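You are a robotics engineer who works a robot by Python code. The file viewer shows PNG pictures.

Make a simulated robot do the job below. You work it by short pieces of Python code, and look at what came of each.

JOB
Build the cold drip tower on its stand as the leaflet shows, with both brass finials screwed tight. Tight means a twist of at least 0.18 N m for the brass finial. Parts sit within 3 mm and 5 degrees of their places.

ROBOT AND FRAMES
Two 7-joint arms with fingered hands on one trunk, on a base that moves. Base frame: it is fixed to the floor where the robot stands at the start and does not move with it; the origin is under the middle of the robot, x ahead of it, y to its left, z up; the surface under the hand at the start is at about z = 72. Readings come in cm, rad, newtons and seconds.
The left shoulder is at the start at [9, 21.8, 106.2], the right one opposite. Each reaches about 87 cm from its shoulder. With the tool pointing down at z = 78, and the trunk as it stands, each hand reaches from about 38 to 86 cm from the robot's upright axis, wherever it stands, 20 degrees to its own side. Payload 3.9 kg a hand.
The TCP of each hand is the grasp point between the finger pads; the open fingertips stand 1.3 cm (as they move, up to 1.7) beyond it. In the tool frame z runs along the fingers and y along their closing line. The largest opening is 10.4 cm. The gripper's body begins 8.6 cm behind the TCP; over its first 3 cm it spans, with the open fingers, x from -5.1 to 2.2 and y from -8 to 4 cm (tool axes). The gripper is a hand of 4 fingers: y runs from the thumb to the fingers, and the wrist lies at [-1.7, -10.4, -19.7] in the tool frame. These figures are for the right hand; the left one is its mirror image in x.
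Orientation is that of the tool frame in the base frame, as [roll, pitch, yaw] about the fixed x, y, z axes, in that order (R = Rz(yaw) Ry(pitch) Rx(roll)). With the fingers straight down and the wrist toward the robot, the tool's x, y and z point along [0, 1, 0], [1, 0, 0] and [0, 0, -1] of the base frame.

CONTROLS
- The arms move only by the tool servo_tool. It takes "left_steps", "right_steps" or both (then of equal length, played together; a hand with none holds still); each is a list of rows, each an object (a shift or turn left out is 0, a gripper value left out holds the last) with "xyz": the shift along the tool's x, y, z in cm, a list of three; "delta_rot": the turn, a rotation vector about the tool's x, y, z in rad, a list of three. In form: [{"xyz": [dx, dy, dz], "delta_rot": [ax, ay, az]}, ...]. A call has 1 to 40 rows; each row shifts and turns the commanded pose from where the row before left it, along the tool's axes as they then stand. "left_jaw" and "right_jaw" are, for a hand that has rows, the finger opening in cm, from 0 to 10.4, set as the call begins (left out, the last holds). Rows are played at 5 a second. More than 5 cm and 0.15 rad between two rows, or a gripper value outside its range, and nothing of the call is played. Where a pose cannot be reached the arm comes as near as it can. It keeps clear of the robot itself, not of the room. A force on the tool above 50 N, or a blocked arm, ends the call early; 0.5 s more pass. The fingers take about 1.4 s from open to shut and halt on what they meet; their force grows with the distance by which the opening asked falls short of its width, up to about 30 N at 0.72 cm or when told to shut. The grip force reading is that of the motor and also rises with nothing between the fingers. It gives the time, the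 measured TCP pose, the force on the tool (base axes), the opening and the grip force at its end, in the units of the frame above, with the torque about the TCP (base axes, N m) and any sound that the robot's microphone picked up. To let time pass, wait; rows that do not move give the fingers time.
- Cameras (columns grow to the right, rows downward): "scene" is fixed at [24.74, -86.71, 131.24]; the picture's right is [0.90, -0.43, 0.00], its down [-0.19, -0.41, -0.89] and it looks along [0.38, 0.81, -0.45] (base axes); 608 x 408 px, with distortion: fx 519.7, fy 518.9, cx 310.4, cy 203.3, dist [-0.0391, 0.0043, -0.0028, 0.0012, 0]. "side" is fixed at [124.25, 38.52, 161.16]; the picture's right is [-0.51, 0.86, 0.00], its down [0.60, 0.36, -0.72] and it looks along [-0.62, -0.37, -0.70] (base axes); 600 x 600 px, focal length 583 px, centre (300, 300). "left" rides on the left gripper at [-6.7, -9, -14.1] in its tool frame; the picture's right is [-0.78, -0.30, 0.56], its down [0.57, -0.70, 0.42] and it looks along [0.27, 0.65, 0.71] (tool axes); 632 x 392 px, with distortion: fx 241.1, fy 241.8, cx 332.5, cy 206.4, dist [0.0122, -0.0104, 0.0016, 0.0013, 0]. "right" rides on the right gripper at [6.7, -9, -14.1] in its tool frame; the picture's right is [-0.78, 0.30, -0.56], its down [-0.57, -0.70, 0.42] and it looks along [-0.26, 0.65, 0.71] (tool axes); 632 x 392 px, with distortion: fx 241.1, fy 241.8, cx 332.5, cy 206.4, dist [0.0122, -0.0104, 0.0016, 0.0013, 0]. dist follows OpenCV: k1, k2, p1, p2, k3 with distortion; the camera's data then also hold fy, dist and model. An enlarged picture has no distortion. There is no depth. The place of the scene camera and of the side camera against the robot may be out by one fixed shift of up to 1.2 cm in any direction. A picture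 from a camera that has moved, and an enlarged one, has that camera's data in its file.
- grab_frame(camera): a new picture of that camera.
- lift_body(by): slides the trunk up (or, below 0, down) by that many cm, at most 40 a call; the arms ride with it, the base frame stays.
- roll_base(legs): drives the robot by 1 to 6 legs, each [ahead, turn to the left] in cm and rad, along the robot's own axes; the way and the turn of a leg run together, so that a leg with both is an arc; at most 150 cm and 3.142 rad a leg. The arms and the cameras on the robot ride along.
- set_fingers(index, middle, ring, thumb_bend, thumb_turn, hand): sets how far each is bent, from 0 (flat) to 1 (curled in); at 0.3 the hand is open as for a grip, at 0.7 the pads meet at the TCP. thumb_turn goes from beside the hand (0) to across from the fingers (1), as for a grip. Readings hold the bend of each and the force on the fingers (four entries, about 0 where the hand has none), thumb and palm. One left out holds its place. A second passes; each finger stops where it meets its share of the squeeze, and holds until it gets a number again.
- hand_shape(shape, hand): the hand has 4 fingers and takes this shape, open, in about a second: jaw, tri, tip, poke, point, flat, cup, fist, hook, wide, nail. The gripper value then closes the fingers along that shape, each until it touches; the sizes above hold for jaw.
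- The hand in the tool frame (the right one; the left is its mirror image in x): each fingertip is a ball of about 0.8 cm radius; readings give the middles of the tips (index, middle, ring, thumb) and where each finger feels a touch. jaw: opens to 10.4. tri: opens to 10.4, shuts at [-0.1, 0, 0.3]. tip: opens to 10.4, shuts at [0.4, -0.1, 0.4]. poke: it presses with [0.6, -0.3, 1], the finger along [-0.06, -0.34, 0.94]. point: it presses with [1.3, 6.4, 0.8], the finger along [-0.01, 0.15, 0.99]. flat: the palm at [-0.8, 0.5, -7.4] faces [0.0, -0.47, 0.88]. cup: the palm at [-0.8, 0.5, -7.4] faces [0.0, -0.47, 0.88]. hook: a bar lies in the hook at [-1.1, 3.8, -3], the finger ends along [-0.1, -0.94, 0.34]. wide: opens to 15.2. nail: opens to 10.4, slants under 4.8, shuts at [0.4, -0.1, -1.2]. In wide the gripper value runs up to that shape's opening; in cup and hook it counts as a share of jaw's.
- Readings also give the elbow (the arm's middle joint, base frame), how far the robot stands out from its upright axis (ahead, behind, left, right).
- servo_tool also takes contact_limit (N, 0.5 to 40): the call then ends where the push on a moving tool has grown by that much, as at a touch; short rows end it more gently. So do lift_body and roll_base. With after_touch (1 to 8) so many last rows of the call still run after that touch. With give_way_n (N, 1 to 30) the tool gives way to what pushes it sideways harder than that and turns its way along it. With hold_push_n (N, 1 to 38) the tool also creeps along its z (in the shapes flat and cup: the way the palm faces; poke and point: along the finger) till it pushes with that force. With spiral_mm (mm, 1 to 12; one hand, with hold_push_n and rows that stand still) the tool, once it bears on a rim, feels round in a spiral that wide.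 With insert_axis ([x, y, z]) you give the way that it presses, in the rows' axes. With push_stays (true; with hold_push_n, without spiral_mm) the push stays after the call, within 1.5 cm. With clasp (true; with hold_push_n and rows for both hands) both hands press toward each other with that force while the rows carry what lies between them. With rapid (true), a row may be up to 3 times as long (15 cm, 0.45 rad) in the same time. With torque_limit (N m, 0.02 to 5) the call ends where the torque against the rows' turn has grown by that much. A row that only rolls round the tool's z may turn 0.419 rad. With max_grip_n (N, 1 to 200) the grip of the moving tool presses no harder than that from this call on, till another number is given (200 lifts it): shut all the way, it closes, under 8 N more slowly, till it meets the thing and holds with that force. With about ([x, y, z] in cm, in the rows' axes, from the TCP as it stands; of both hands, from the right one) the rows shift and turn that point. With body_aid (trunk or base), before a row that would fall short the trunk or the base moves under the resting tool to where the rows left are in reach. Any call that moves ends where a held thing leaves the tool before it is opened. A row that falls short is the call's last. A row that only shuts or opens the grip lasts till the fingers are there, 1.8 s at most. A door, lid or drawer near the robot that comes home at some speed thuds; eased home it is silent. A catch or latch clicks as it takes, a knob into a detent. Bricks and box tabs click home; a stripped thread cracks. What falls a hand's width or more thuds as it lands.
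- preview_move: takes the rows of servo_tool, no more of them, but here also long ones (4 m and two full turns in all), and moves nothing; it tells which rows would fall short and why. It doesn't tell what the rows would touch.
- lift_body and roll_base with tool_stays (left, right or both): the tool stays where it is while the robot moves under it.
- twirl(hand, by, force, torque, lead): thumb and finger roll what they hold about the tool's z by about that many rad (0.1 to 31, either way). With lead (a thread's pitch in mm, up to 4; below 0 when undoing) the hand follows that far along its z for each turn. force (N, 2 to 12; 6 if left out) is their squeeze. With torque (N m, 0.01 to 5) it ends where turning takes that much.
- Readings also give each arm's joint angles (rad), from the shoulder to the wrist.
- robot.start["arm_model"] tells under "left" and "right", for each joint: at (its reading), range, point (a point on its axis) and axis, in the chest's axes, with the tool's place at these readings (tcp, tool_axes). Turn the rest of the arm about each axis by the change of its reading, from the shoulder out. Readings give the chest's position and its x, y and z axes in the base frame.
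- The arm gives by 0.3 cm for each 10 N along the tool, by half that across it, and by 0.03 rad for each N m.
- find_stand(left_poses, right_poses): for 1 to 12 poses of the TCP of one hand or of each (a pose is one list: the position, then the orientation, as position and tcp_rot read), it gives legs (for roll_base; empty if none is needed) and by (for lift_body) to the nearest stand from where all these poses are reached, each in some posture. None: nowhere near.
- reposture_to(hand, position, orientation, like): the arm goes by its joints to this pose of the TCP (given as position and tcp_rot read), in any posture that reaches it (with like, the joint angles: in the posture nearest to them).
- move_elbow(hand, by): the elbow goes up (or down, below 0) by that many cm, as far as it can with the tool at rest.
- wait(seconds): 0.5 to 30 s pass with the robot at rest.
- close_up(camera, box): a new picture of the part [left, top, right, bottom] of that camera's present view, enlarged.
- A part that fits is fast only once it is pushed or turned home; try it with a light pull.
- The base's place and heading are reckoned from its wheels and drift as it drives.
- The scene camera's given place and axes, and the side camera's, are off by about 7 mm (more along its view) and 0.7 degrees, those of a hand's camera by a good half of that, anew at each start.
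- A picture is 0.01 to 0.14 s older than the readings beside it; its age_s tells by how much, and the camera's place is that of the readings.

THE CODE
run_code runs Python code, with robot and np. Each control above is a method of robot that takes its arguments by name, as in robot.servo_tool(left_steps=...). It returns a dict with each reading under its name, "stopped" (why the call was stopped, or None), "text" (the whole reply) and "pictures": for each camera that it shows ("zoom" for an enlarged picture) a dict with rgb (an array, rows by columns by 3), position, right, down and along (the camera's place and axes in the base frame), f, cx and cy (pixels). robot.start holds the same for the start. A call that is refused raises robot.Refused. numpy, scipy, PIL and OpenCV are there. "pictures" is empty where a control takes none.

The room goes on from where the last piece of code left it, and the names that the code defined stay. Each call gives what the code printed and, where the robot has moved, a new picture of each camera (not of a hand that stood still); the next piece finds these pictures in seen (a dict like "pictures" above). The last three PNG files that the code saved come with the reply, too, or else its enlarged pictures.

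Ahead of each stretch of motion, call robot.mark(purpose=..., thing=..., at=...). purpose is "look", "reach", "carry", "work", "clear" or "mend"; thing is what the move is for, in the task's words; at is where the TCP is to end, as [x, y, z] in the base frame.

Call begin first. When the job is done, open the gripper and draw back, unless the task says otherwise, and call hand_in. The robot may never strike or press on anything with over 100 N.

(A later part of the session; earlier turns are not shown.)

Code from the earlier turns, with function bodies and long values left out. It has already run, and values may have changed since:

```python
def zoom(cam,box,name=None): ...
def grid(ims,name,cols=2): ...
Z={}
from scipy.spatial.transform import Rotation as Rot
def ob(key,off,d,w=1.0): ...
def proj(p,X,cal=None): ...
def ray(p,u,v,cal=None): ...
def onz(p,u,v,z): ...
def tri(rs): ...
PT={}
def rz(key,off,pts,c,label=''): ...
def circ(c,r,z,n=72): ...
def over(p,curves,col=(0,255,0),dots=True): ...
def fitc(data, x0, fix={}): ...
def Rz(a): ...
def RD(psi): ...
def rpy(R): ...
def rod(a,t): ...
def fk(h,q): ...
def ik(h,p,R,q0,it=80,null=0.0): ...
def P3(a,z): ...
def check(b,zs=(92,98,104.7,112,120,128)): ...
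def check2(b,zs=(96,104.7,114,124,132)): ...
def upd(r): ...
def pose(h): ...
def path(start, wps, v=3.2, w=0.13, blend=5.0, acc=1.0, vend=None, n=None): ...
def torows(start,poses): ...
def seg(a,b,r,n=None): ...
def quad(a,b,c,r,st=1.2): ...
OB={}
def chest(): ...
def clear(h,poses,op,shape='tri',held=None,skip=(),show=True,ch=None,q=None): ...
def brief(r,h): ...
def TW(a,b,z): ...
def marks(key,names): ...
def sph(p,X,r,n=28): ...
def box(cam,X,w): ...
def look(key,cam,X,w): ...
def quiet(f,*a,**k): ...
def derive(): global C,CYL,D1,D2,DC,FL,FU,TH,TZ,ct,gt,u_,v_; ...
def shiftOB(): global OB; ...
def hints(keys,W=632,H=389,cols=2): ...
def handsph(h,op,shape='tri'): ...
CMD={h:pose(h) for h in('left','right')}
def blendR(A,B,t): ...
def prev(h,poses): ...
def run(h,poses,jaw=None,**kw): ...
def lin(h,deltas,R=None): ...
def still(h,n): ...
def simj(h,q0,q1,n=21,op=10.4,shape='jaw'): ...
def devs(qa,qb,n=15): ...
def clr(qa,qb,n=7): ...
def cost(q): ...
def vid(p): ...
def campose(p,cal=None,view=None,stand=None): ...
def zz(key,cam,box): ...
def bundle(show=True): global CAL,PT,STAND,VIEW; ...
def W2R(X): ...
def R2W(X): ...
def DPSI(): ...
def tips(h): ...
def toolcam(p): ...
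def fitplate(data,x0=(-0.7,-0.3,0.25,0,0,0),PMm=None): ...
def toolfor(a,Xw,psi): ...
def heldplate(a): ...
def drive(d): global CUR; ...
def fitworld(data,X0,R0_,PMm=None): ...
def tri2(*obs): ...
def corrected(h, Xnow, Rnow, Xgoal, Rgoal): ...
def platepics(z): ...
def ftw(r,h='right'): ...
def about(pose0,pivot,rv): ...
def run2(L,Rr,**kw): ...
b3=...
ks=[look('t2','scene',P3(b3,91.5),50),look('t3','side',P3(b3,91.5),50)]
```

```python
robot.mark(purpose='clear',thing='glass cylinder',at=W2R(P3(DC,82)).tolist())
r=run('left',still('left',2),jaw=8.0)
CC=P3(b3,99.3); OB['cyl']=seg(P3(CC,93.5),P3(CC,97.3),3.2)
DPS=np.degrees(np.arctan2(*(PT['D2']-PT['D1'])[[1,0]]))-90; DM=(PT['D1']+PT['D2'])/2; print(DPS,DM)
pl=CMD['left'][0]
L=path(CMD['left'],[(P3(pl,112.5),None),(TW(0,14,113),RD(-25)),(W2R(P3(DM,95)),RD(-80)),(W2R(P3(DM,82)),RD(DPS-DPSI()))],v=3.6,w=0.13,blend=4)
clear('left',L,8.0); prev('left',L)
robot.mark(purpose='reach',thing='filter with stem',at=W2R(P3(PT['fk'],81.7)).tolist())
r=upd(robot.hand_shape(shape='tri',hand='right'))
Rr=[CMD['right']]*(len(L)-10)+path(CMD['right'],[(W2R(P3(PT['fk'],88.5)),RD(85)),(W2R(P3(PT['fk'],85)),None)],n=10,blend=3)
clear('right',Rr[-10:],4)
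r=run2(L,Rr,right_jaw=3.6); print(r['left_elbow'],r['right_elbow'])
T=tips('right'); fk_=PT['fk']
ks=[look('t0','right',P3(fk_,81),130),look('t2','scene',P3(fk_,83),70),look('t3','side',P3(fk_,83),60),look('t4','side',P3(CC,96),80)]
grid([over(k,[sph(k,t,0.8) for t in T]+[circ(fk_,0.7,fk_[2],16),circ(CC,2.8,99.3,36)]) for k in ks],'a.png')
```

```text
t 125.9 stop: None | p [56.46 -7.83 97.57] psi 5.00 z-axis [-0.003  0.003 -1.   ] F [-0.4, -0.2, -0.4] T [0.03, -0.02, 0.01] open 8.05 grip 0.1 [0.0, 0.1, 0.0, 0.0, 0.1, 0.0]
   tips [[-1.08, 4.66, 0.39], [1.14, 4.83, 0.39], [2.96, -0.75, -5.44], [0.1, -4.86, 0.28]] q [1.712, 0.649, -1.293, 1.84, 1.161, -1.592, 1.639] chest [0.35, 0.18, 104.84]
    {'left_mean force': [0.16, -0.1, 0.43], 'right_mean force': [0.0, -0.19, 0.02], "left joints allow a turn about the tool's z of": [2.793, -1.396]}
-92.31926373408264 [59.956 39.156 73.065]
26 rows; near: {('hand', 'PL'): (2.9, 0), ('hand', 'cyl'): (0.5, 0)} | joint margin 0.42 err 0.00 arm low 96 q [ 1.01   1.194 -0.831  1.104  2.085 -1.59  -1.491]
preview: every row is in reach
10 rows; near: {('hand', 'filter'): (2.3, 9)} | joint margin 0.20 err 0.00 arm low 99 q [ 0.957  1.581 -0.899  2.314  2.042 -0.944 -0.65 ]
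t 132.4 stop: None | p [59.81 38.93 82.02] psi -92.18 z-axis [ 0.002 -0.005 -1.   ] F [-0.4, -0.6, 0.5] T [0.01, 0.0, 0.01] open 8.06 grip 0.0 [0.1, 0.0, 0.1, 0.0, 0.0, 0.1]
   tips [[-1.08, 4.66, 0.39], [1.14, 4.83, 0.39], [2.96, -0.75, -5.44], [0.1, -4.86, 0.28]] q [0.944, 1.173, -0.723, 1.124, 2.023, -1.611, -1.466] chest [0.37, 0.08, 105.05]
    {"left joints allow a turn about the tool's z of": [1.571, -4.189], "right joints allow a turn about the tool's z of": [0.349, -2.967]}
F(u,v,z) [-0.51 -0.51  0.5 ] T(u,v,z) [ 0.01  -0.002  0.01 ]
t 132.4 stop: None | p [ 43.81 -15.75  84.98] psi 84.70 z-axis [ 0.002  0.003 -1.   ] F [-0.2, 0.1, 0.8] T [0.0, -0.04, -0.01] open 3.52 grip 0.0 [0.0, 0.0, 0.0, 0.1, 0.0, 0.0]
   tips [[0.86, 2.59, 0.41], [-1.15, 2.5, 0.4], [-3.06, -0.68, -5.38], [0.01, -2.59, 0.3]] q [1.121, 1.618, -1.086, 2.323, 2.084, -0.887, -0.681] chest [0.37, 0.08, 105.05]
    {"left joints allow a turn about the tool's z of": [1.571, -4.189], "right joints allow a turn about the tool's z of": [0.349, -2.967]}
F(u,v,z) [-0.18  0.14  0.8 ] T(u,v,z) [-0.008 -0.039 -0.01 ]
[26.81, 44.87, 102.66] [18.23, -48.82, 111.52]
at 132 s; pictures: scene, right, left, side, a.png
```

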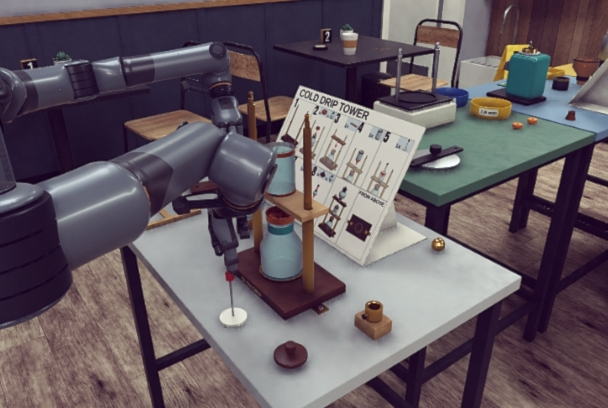

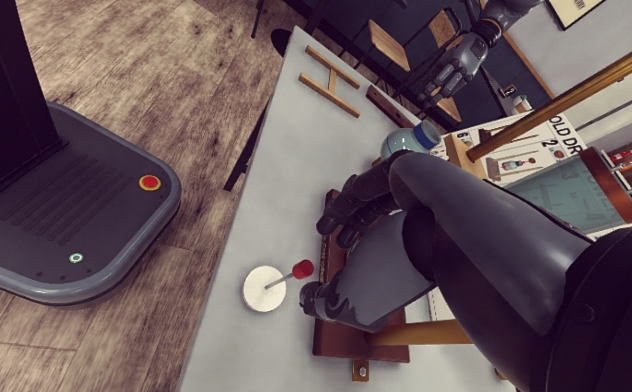

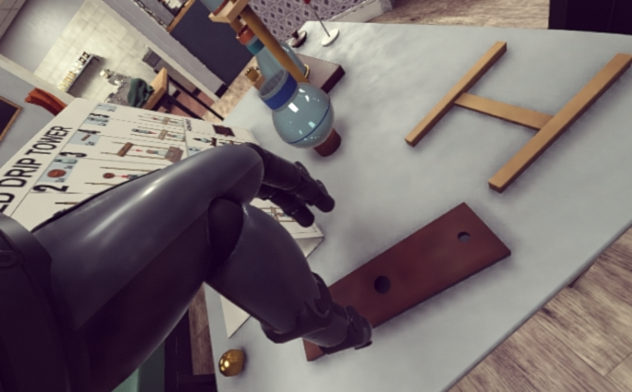

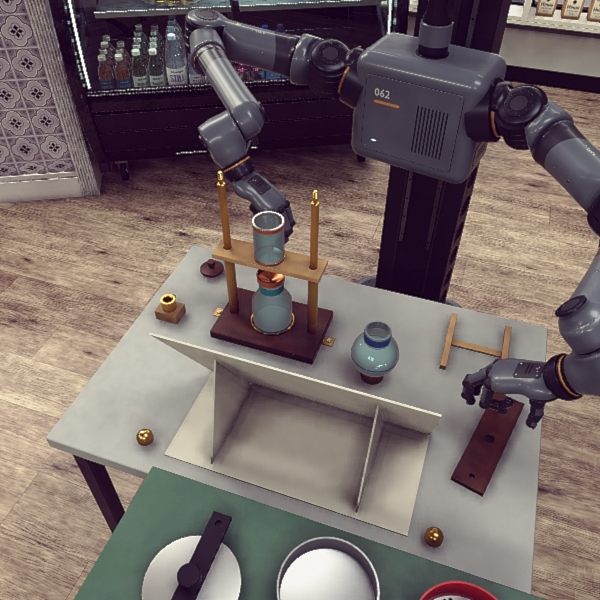

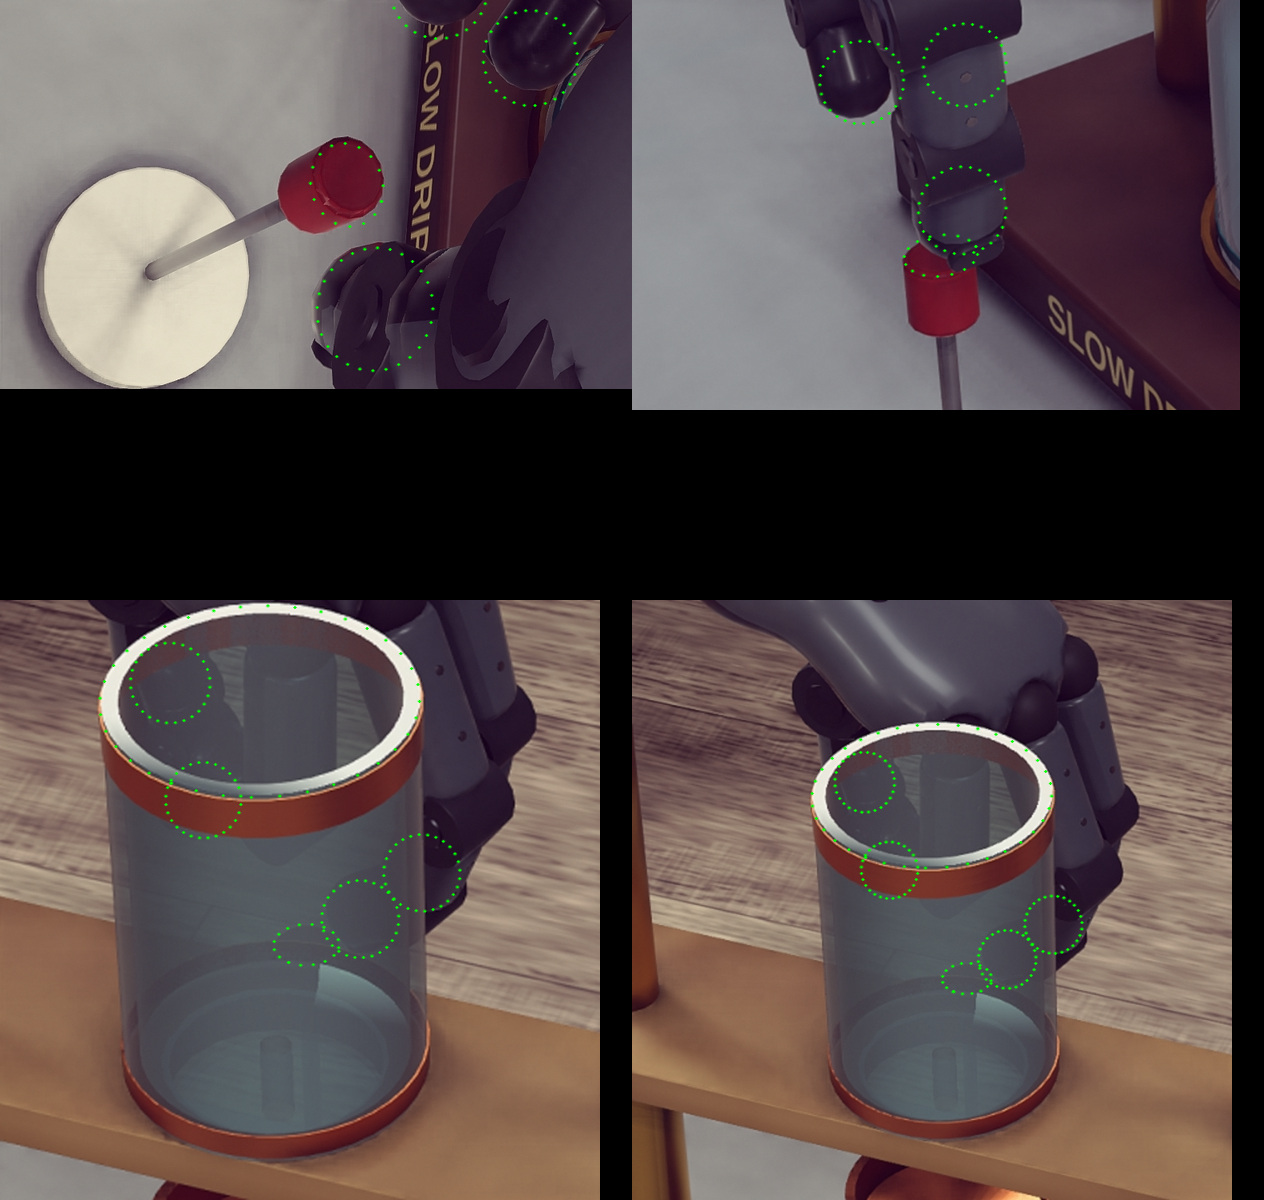

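```python
Rf=RD(85); g=W2R(P3(fk_,81.7))-Rf@[-0.12,0.13,0]+[0,0.04,0]
r=run('right',path(CMD['right'],[(g,Rf)],v=1.4,acc=0.6),jaw=2.6)
r=run('right',still('right',6),jaw=0,max_grip_n=7)
ks=[look('t0','right',P3(fk_,77),150),look('t2','scene',P3(fk_,77.5),100)]
grid([over(k,[circ(fk_,0.7,fk_[2],16),circ(fk_,2.38,72.5,36)]) for k in ks],'a.png')
```

```text
t 133.7 stop: None | p [ 43.81 -15.93  81.76] psi 84.70 z-axis [ 0.004  0.003 -1.   ] F [0.4, 0.4, 0.1] T [0.0, 0.03, 0.04] open 2.56 grip 0.0 [0.1, 0.0, 0.0, 0.0, 0.1, 0.1]
   tips [[0.88, 2.03, 0.38], [-1.12, 2.13, 0.41], [-3.06, -0.68, -5.38], [0.09, -2.05, 0.28]] q [1.065, 1.588, -1.124, 2.314, 2.011, -0.834, -0.696] chest [0.36, 0.07, 105.05]
    {"right joints allow a turn about the tool's z of": [0.349, -2.967]}
t 135.9 stop: None | p [ 43.83 -15.94  81.76] psi 84.70 z-axis [ 0.004  0.003 -1.   ] F [0.6, 0.1, 0.2] T [0.02, 0.01, -0.01] open 0.59 grip 5.3 [2.6, 1.7, 0.0, 0.1, 4.3, 0.0]
   tips [[0.69, 0.88, 0.37], [-1.07, 0.89, 0.4], [-3.02, -0.71, -6.11], [0.01, -1.34, 0.3]] q [1.065, 1.588, -1.124, 2.314, 2.011, -0.834, -0.696] chest [0.36, 0.07, 105.05]
    {'left_mean force': [0.07, -0.01, -0.1], 'right_mean force': [0.17, -0.06, 0.07], 'right_touch': [[0.42, 0.4, 0.37], [-0.62, 0.46, 0.44], None, [-0.11, -0.73, 0.29]], "right joints allow a turn about the tool's z of": [0.349, -2.967]}
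at 136 s; pictures: scene, right, side, a.png
```

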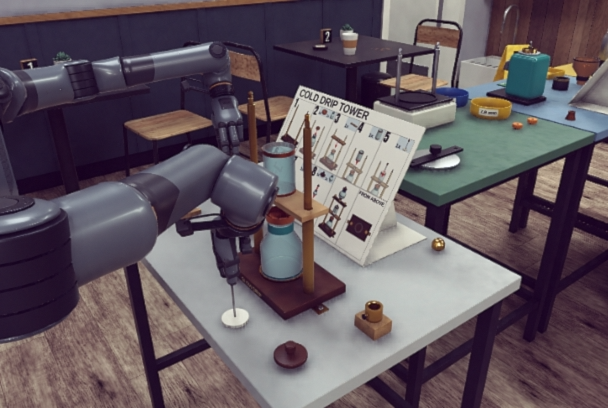

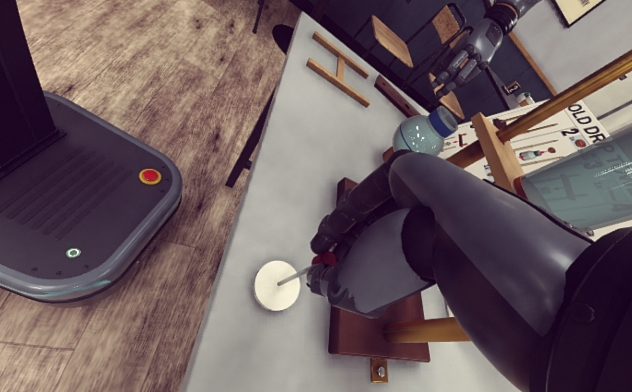

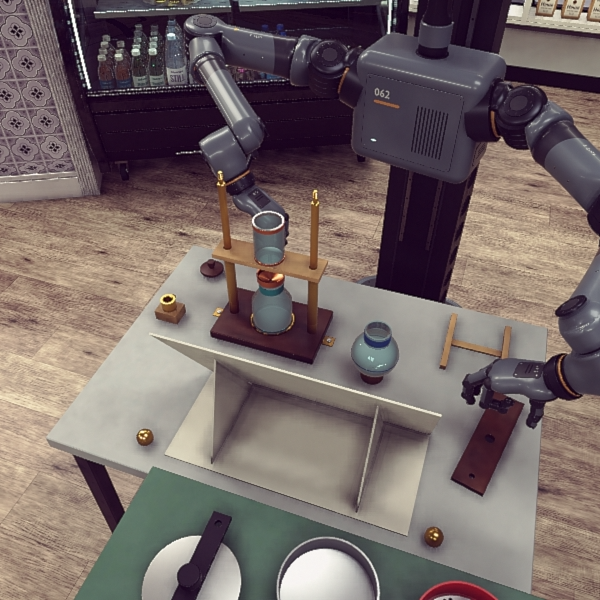

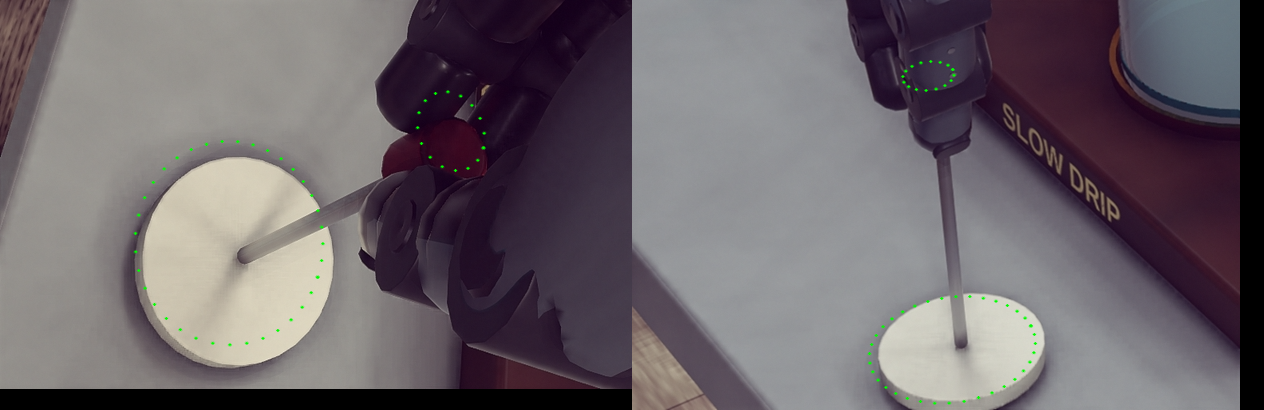

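```python
del OB['filter']
held=np.r_[seg([0,0,0],[0,0,9],.7),[[a,b,9.5,0.5] for a,b in 2.0*circ([0,0],1,0,12)[:,:2]]]; p0=CMD['right'][0]
Re=RD(45); off=np.array([-0.12,-0.05,0])
pe=W2R(P3(CC,110.3))-Re@off
ps=path(CMD['right'],[(p0+[0,0,6],None),(p0+[2.5,1,29],RD(72)),(pe+[0,0,2.5],Re),(pe,Re)],v=3.2,blend=4)
clear('right',ps,1.2,held=held); prev('right',ps+[(pe-[0,0,9],Re)]); clear('right',[(pe-[0,0,9],Re)],2.6)
```

```text
17 rows; near: {('held', 'cyl'): (0.1, 16)} | joint margin 0.19 err 0.00 arm low 96 q [ 1.597  1.178 -0.915  1.868  1.752 -1.327  0.343]
preview: every row is in reach
1 rows; near: {('hand', 'cyl'): (-0.0, 0)} | joint margin 0.48 err 0.00 arm low 100 q [ 1.524  1.26  -1.089  2.029  1.659 -1.102  0.383]
at 136 s; pictures: scene, side
```

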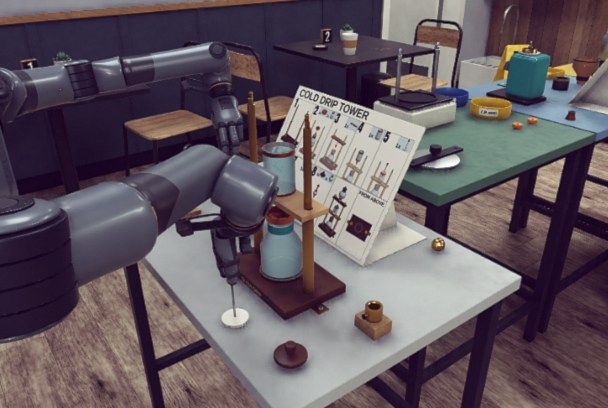

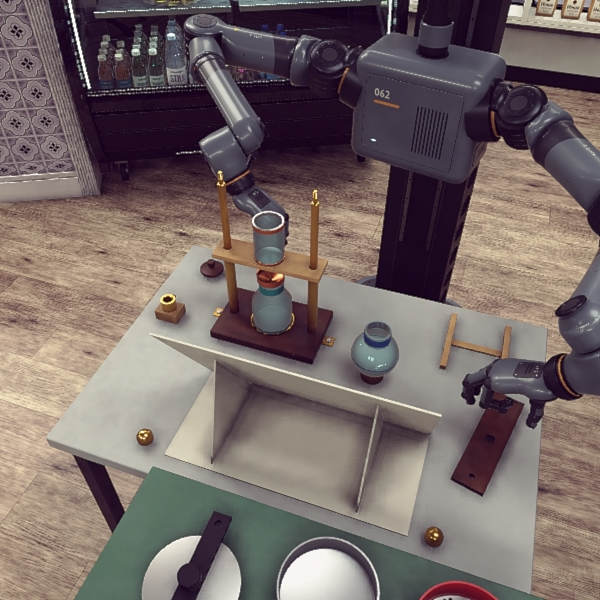

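```python
ps=path(CMD['right'],[(p0+[0,0,6],None),(p0+[2.5,1,30.5],RD(72)),(pe+[0,0,2.5],Re),(pe,Re)],v=3.0,blend=4)
robot.mark(purpose='carry',thing='filter with stem',at=(pe-[0,0,9]).tolist())
r=run('right',ps,max_grip_n=8)
p,R=pose('right'); cc=R2W(p+R@off); zb=p[2]-9.73
ks=[look('t2','scene',P3(CC,100),55),look('t3','side',P3(CC,100),55),look('t0','right',P3(CC,100),110)]
grid([over(k,[circ(cc,2.38,zb+0.5,36),circ(CC,2.8,99.3,36)]) for k in ks],'b.png')
```

```text
t 140.1 stop: None | p [ 56.26  -7.98 110.34] psi 44.87 z-axis [ 0.004  0.003 -1.   ] F [-0.2, -0.2, -0.8] T [-0.01, -0.03, -0.01] open 0.59 grip 8.3 [4.0, 3.2, 0.0, 0.0, 6.2, 0.0]
   tips [[0.67, 0.81, 0.39], [-1.08, 0.89, 0.31], [-3.02, -0.4, -6.36], [0.0, -1.27, 0.25]] q [1.719, 1.232, -1.066, 1.871, 1.826, -1.244, 0.325] chest [0.37, 0.14, 104.98]
    {'right_touch': [[0.38, 0.38, 0.49], [-0.72, 0.44, 0.42], None, [-0.17, -0.78, 0.31]], "right joints allow a turn about the tool's z of": [2.793, -1.571]}
at 140 s; pictures: scene, right, side, b.png
```

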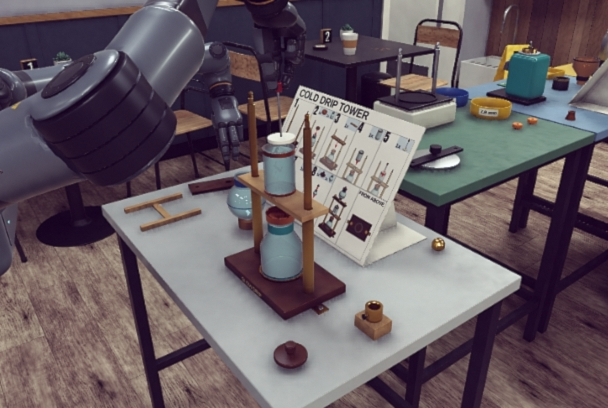

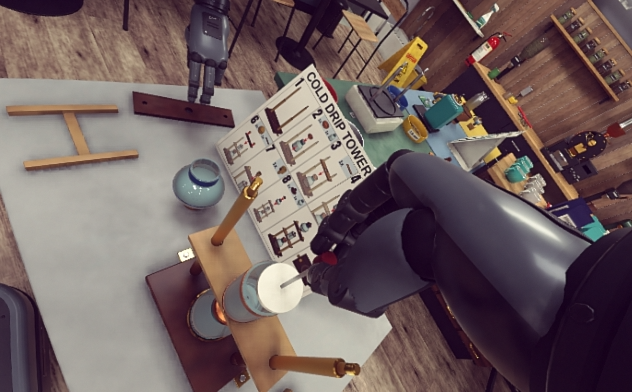

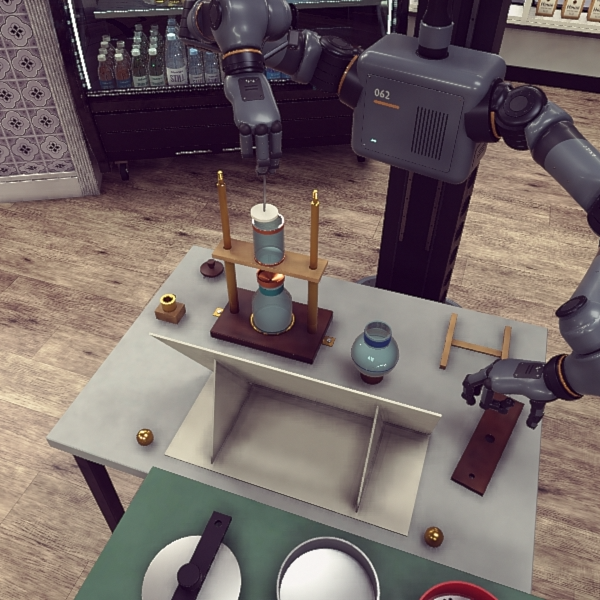

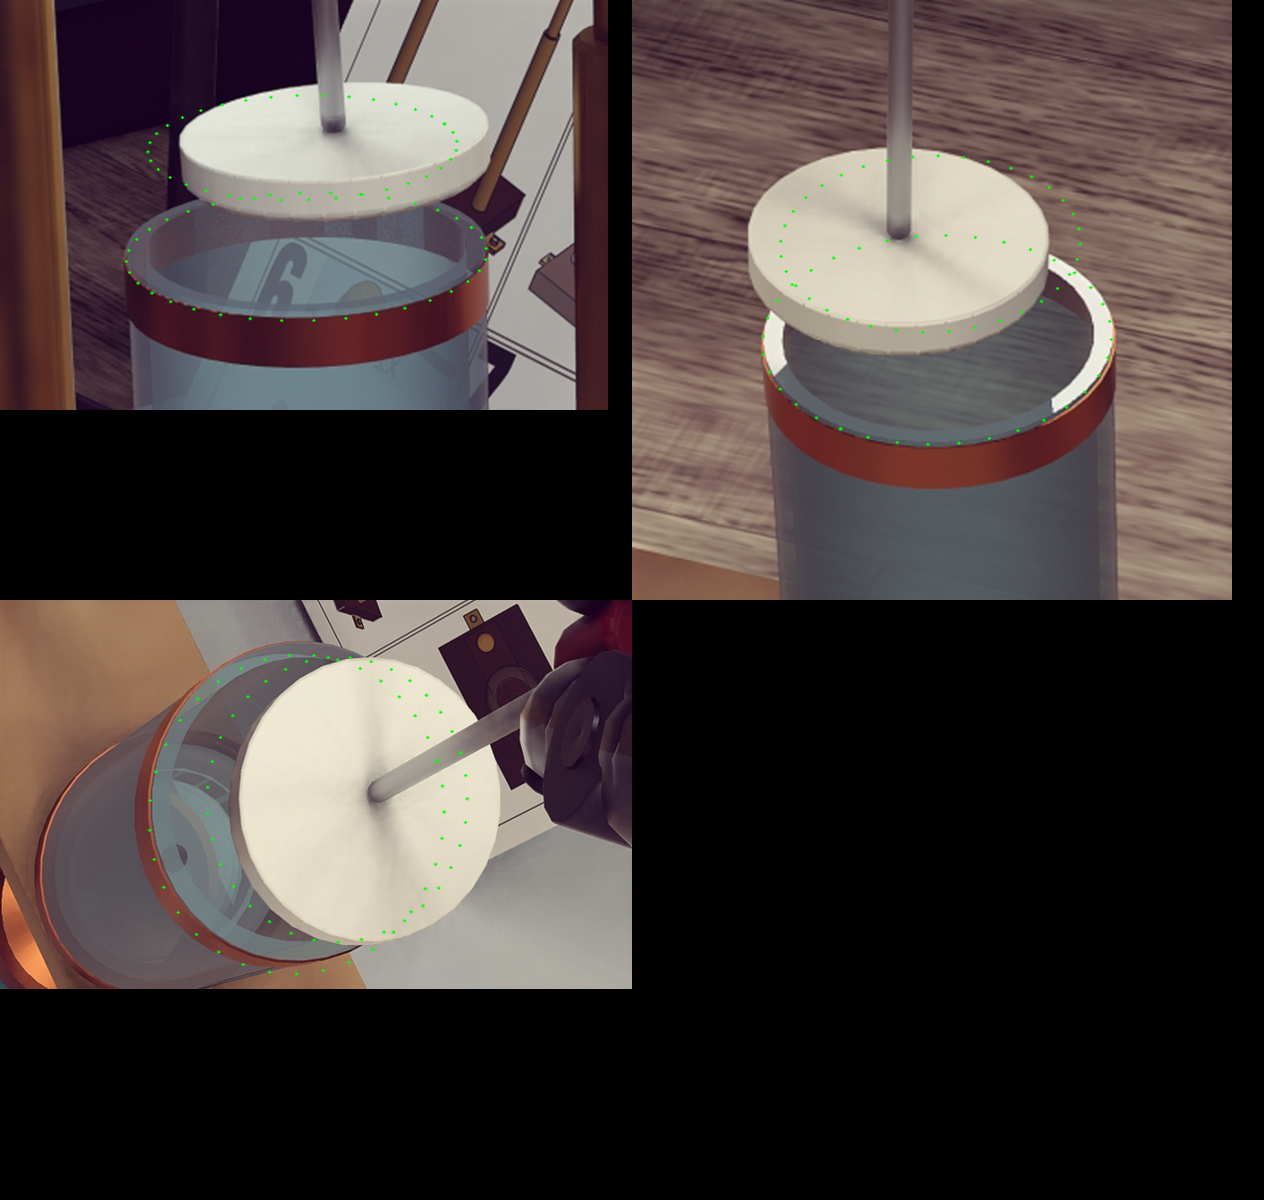

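```python
Xd=tri2(('t2',333,128),('t3',899-632,235)); print(Xd)
d1=fitc([('t2',(0,0),[(180,141),(489,125),(370,82),(310,182)]),('t3',(632,0),[(748,236),(1049,240),(900,148),(900,325)])],[56.3,-7.9,101,2.38])
def plane(k,a,b):
    o,d1_=ray(Z[k],*a); o,d2_=ray(Z[k],*b); n=np.cross(d1_,d2_); return n/np.linalg.norm(n)
look('s2','scene',Xd+[0,0,4.3],85); look('s3','side',Xd+[0,0,4.3],60)
grid([over(k,[np.linspace(Xd,Xd+[0,0,8],9)]) for k in('s2','s3')],'a.png')
```

```text
[ 56.695  -8.28  101.417]
fit [ 56.691  -8.303 101.392   2.365] rms 0.03278975950148451
at 140 s; pictures: a.png
```

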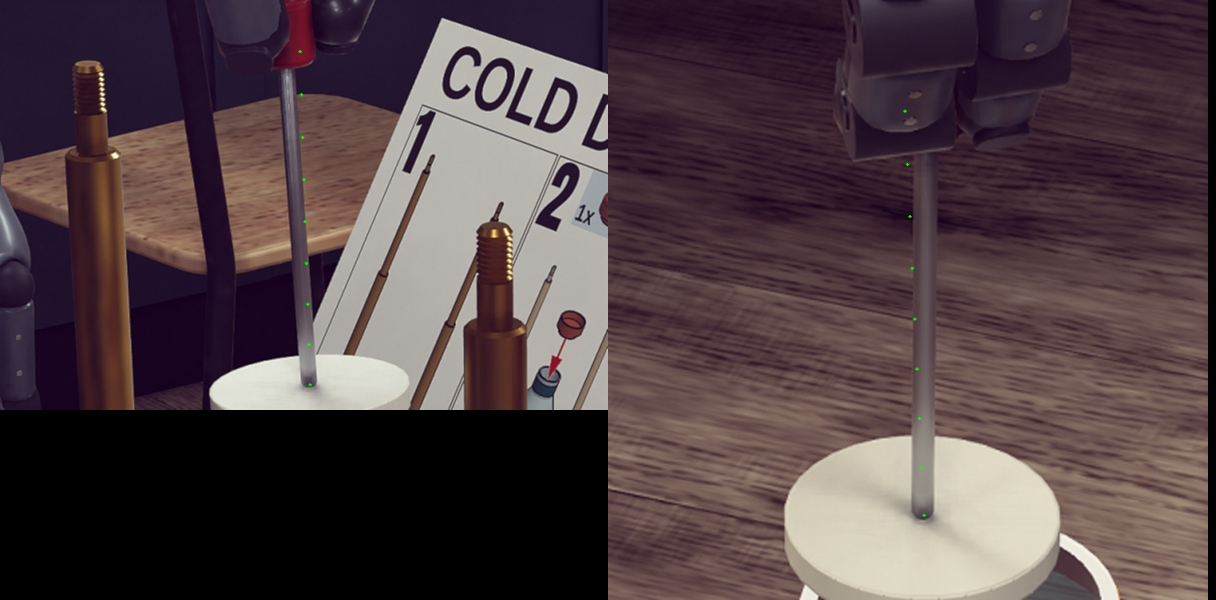

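```python
n1=plane('s2',(288.5,72.5),(309.5,383.5)); n2=plane('s3',(925.5-608,160.5),(923.5-608,514.5)); ax=np.cross(n1,n2); ax/=np.linalg.norm(ax)*np.sign(ax[2]); print(ax)
rim=fitc([('t2',(0,0),[(124,258),(489,250),(305,320),(200,308),(420,302)]),('t3',(632,0),[(762,345),(1115,340),(935,446),(820,415),(1060,415)])],[56.3,-7.9,99.3,2.83])
def upright(ax): 
    c=np.cross(ax,[0,0,1]); return Rot.from_rotvec(c/np.linalg.norm(c)*np.arcsin(np.linalg.norm(c))).as_matrix()
Xd=(Xd+d1[:3])/2
pa,Ra=corrected('right',Xd,np.eye(3),P3(rim,100.6),upright(ax))
ps=path(CMD['right'],[(pa,Ra)],n=4)
r=run('right',ps)
ks=[look('t2','scene',P3(CC,100),50),look('t3','side',P3(CC,100),50)]
grid([over(k,[circ(rim,2.365,100.6,36),circ(rim,2.83,rim[2],36)]) for k in ks],'b.png')
```

```text
[-0.024  0.037  0.999]
fit [56.313 -7.878 99.313  2.825] rms 0.039688231593266725
t 141.4 stop: None | p [ 55.94  -7.88 109.69] psi 44.91 z-axis [-0.022  0.037 -0.999] F [-0.3, 0.8, 0.0] T [0.01, -0.01, 0.0] open 0.59 grip 8.3 [4.0, 3.3, 0.1, 0.0, 6.1, 0.0]
   tips [[0.67, 0.81, 0.39], [-1.08, 0.89, 0.31], [-3.02, -0.4, -6.36], [0.0, -1.27, 0.25]] q [1.691, 1.244, -1.056, 1.88, 1.852, -1.222, 0.33] chest [0.38, 0.15, 104.99]
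    {'right_touch': [[0.36, 0.33, 0.34], [-0.7, 0.53, 0.4], None, [-0.16, -0.67, 0.29]], "right joints allow a turn about the tool's z of": [2.793, -1.571]}
at 141 s; pictures: scene, right, side, b.png
```

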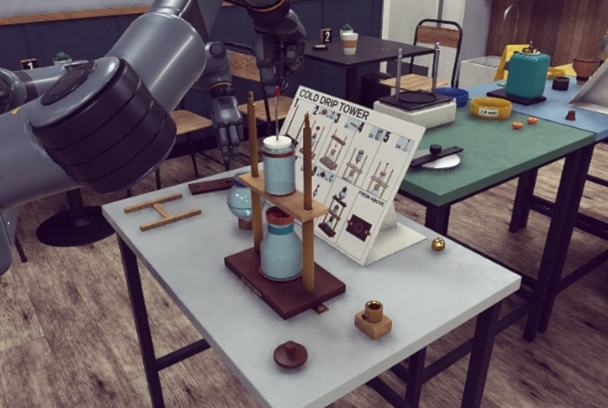

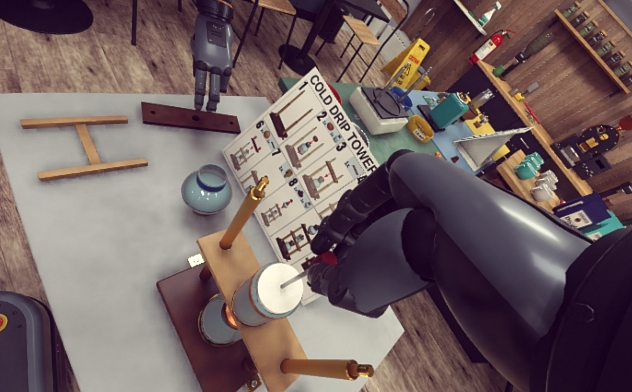

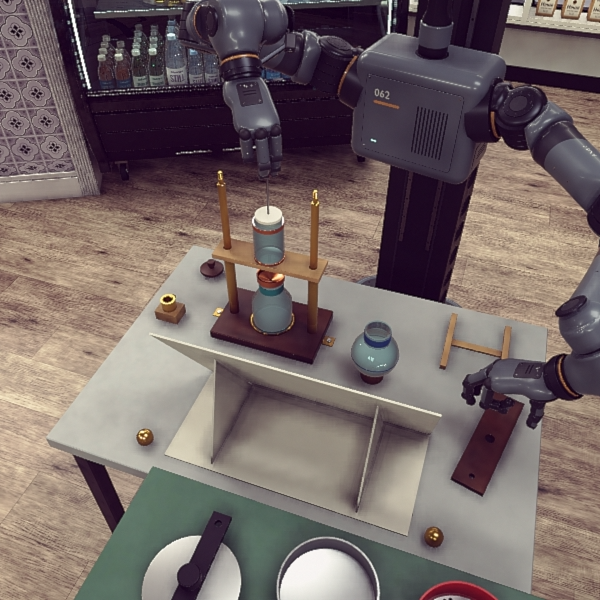

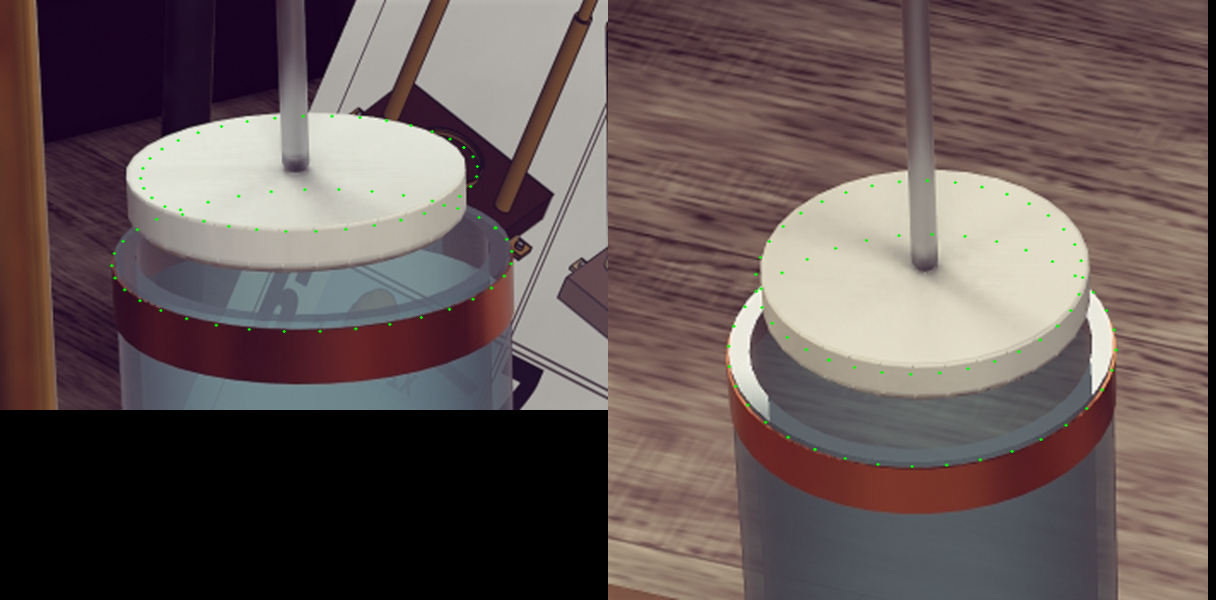

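```python
r=run('right',lin('right',[[0.19,0.02,-0.1],[0,0,-0.15]]+[[0,0,-0.25]]*6),contact_limit=2.5)
ks=[look('t2','scene',P3(CC,100),60),look('t3','side',P3(CC,100),60)]
grid([over(k,[circ(rim,2.365,98.9,36),np.linspace(P3(rim,99),P3(rim,104),6)]) for k in ks],'b.png')
```

```text
t 143.3 stop: None | p [ 56.18  -7.82 107.86] psi 44.85 z-axis [-0.021  0.037 -0.999] F [0.6, -0.5, -0.4] T [-0.01, -0.01, 0.0] open 0.59 grip 8.2 [4.0, 3.3, 0.0, 0.1, 6.1, 0.0]
   tips [[0.67, 0.81, 0.39], [-1.08, 0.89, 0.31], [-3.02, -0.4, -6.36], [0.0, -1.27, 0.25]] q [1.658, 1.248, -1.066, 1.908, 1.824, -1.189, 0.335] chest [0.38, 0.15, 104.98]
    {'right_touch': [[0.34, 0.36, 0.37], [-0.69, 0.52, 0.41], None, [-0.15, -0.73, 0.34]], "right joints allow a turn about the tool's z of": [2.793, -1.571]}
at 143 s; pictures: scene, right, side, b.png
```

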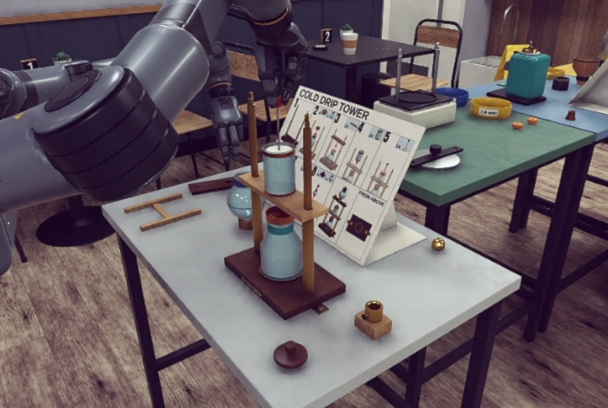

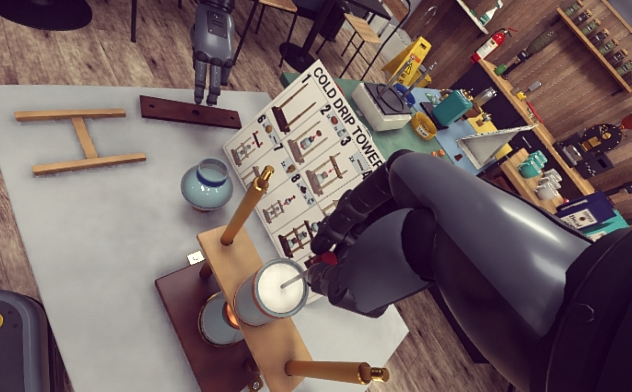

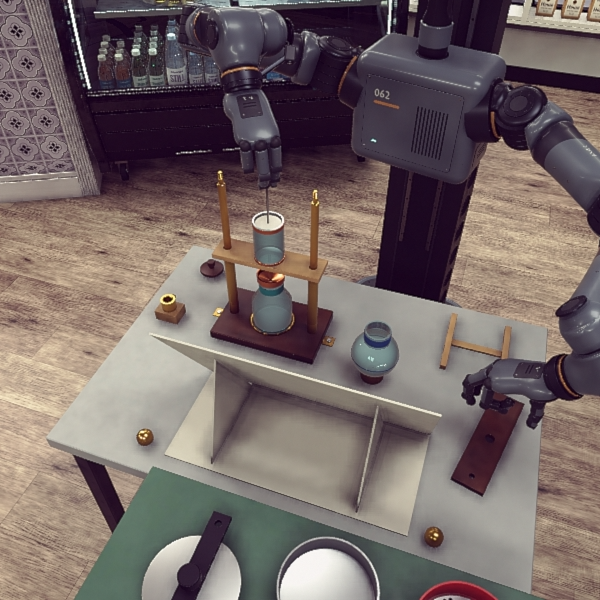

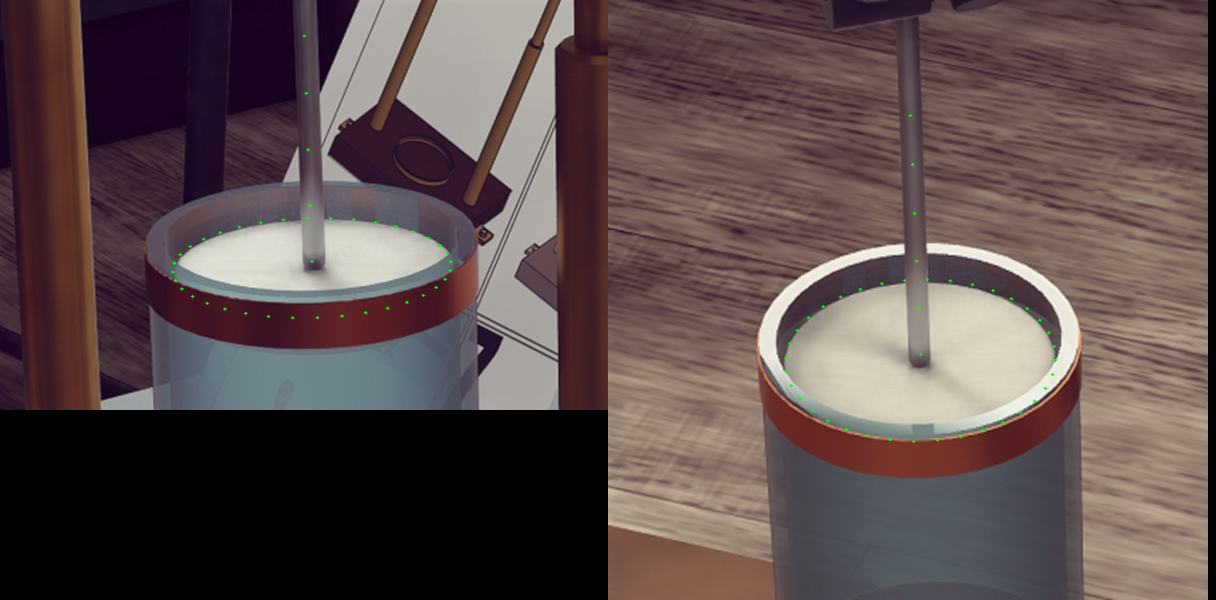

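```python
r=run('right',lin('right',[[0,0,-0.3]]+[[0,0,-0.5]]*11+[[0,0,-0.22]]*8),contact_limit=2.5)
ks=[look('t2','scene',P3(CC,96.5),110),look('t3','side',P3(CC,96),80)]
grid([over(k,[circ(rim,2.365,91.55,36),np.linspace(P3(rim,92),P3(rim,101),10)]) for k in ks],'b.png')
```

```text
t 147.6 stop: stopped in row 19 (right hand): the force on the tool changed by as much as was asked; the commanded pose now lies on the row's line, as far along as the tool got | p [ 56.26  -7.84 101.17] psi 44.85 z-axis [-0.021  0.037 -0.999] F [0.8, 0.6, 1.5] T [-0.04, 0.01, 0.0] open 0.63 grip 8.0 [4.3, 3.6, 0.1, 0.0, 6.5, 0.0]
   tips [[0.67, 0.81, 0.39], [-1.14, 0.88, 0.4], [-3.02, -0.4, -6.36], [0.02, -1.29, 0.17]] q [1.569, 1.283, -1.147, 2.021, 1.721, -1.047, 0.37] chest [0.36, 0.15, 105.03]
    {'right_touch': [[0.26, 0.44, 0.26], [-0.73, 0.41, 0.43], None, [-0.13, -0.65, 0.22]], "right joints allow a turn about the tool's z of": [3.142, -1.92], 'stopped in row 19 (right hand)': "the force on the tool changed by as much as was asked; the commanded pose now lies on the row's line, as far along as the tool got"}
at 148 s; pictures: scene, right, side, b.png
```

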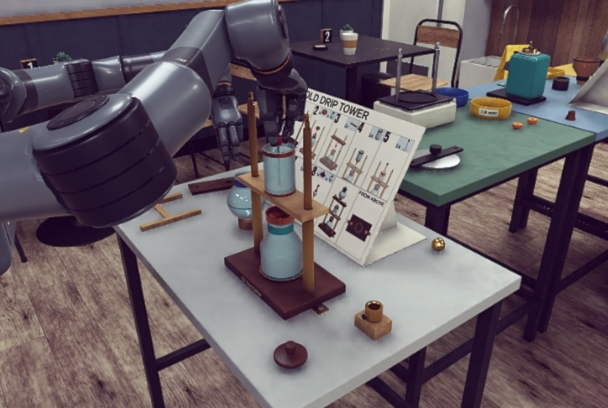

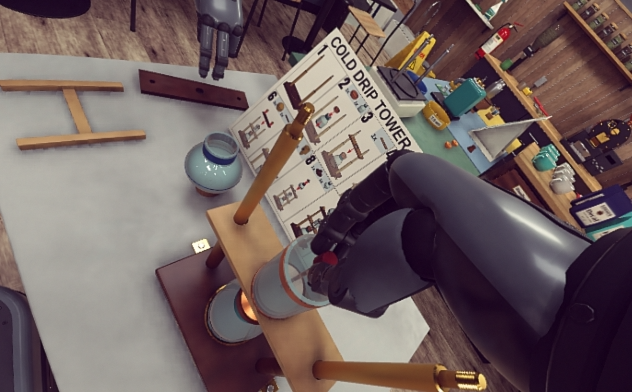

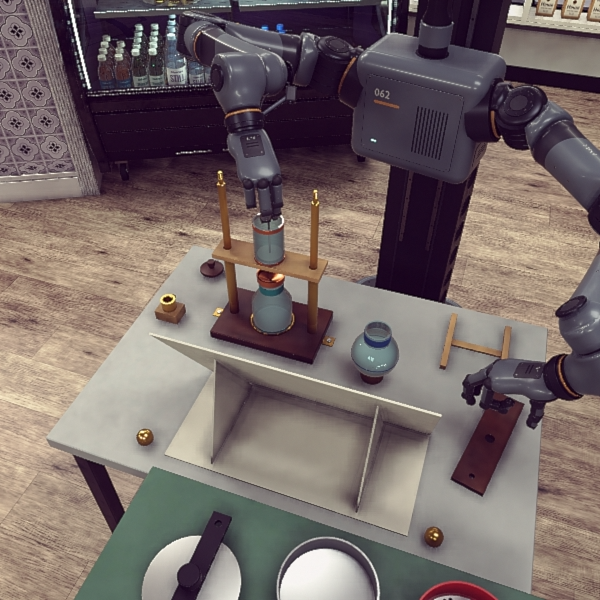

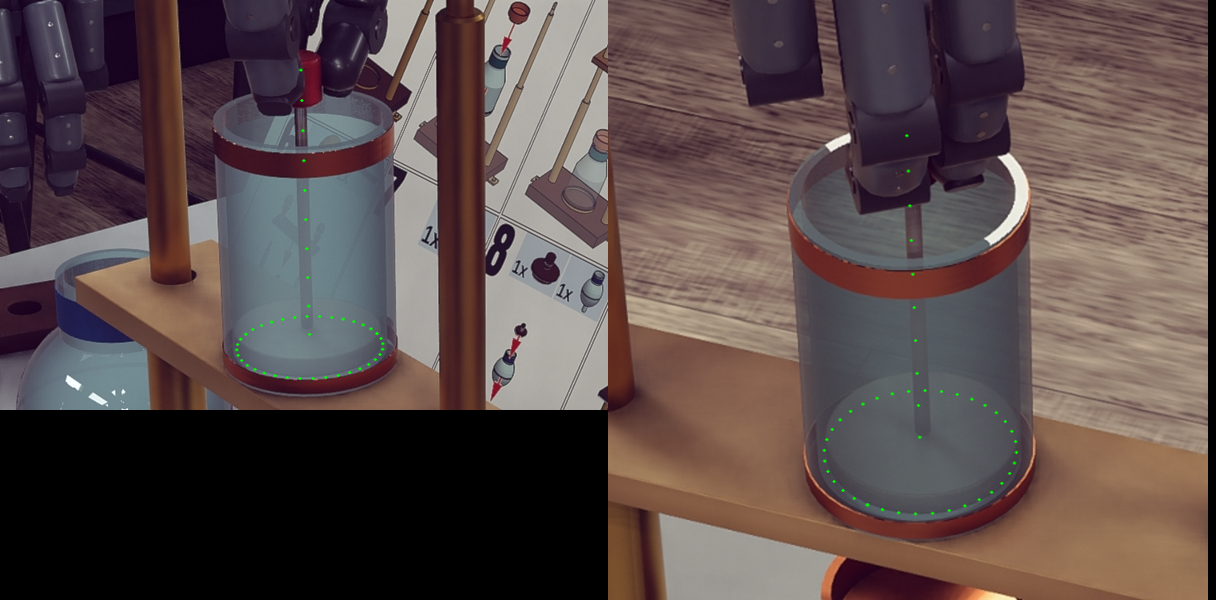

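```python
robot.mark(purpose='clear',thing='filter with stem',at=[64,-30,104])
r=run('right',still('right',2),jaw=3.0)
OB['filter']=seg(P3(CC,99),P3(CC,101),0.8)
pr=CMD['right'][0]
ps=path(CMD['right'],[(P3(pr,112.5),RD(45)),([60,-21,112.5],RD(55)),([64,-30,105],RD(58))],v=3.4,blend=4)
clear('right',ps,3.0); prev('right',ps)
r=run('right',ps); print(r['right_elbow'])
ks=['l5_0','l5_1']; zz('l5_0','left',[420,195,520,275]); zz('l5_1','left',[345,250,425,320])
look('t3','side',P3(CC,97),90); look('t2','scene',P3(CC,97),120)
grid([Z[k]['rgb'] for k in ks+['t2','t3']],'a.png'); hints(ks)
```

```text
t 149.1 stop: None | p [ 56.31  -7.83 101.14] psi 44.97 z-axis [-0.024  0.036 -0.999] F [-0.3, 0.8, -0.3] T [0.0, 0.0, -0.03] open 2.96 grip 0.0 [0.0, 0.0, 0.0, 0.0, 0.0, 0.1]
   tips [[0.81, 2.29, 0.37], [-1.04, 2.34, 0.37], [-2.96, -0.67, -5.4], [0.04, -2.37, 0.27]] q [1.567, 1.283, -1.147, 2.021, 1.721, -1.047, 0.37] chest [0.37, 0.03, 105.08]
    {'left_mean force': [-0.05, -0.01, 0.16], 'right_mean force': [-0.07, -0.04, 0.34], "right joints allow a turn about the tool's z of": [3.142, -1.92]}
15 rows; near: {('hand', 'cyl'): (0.4, 0), ('hand', 'filter'): (0.5, 0), ('hand', 'PR'): (3.8, 8)} | joint margin 0.50 err 0.00 arm low 100 q [ 1.405  1.277 -0.866  1.337  1.998 -1.451 -0.559]
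preview: every row is in reach
t 152.5 stop: None | p [ 63.98 -29.71 104.93] psi 57.99 z-axis [ 0.001  0.004 -1.   ] F [-0.4, -0.4, 0.0] T [0.01, -0.02, 0.01] open 2.96 grip 0.1 [0.0, 0.1, 0.0, 0.1, 0.1, 0.1]
   tips [[0.81, 2.29, 0.37], [-1.04, 2.34, 0.37], [-2.96, -0.67, -5.4], [0.04, -2.37, 0.27]] q [1.504, 1.309, -1.012, 1.328, 2.079, -1.407, -0.583] chest [0.32, 0.07, 104.73]
    {"right joints allow a turn about the tool's z of": [3.142, -0.698]}
[26.63, -43.83, 113.62]
l5_0 {'D1': [282, 203], 'Dc1': [287, 36], 'Dc2': [509, 277]}
l5_1 {'DC': [931, 192]}
at 153 s; pictures: scene, right, side, a.png
```

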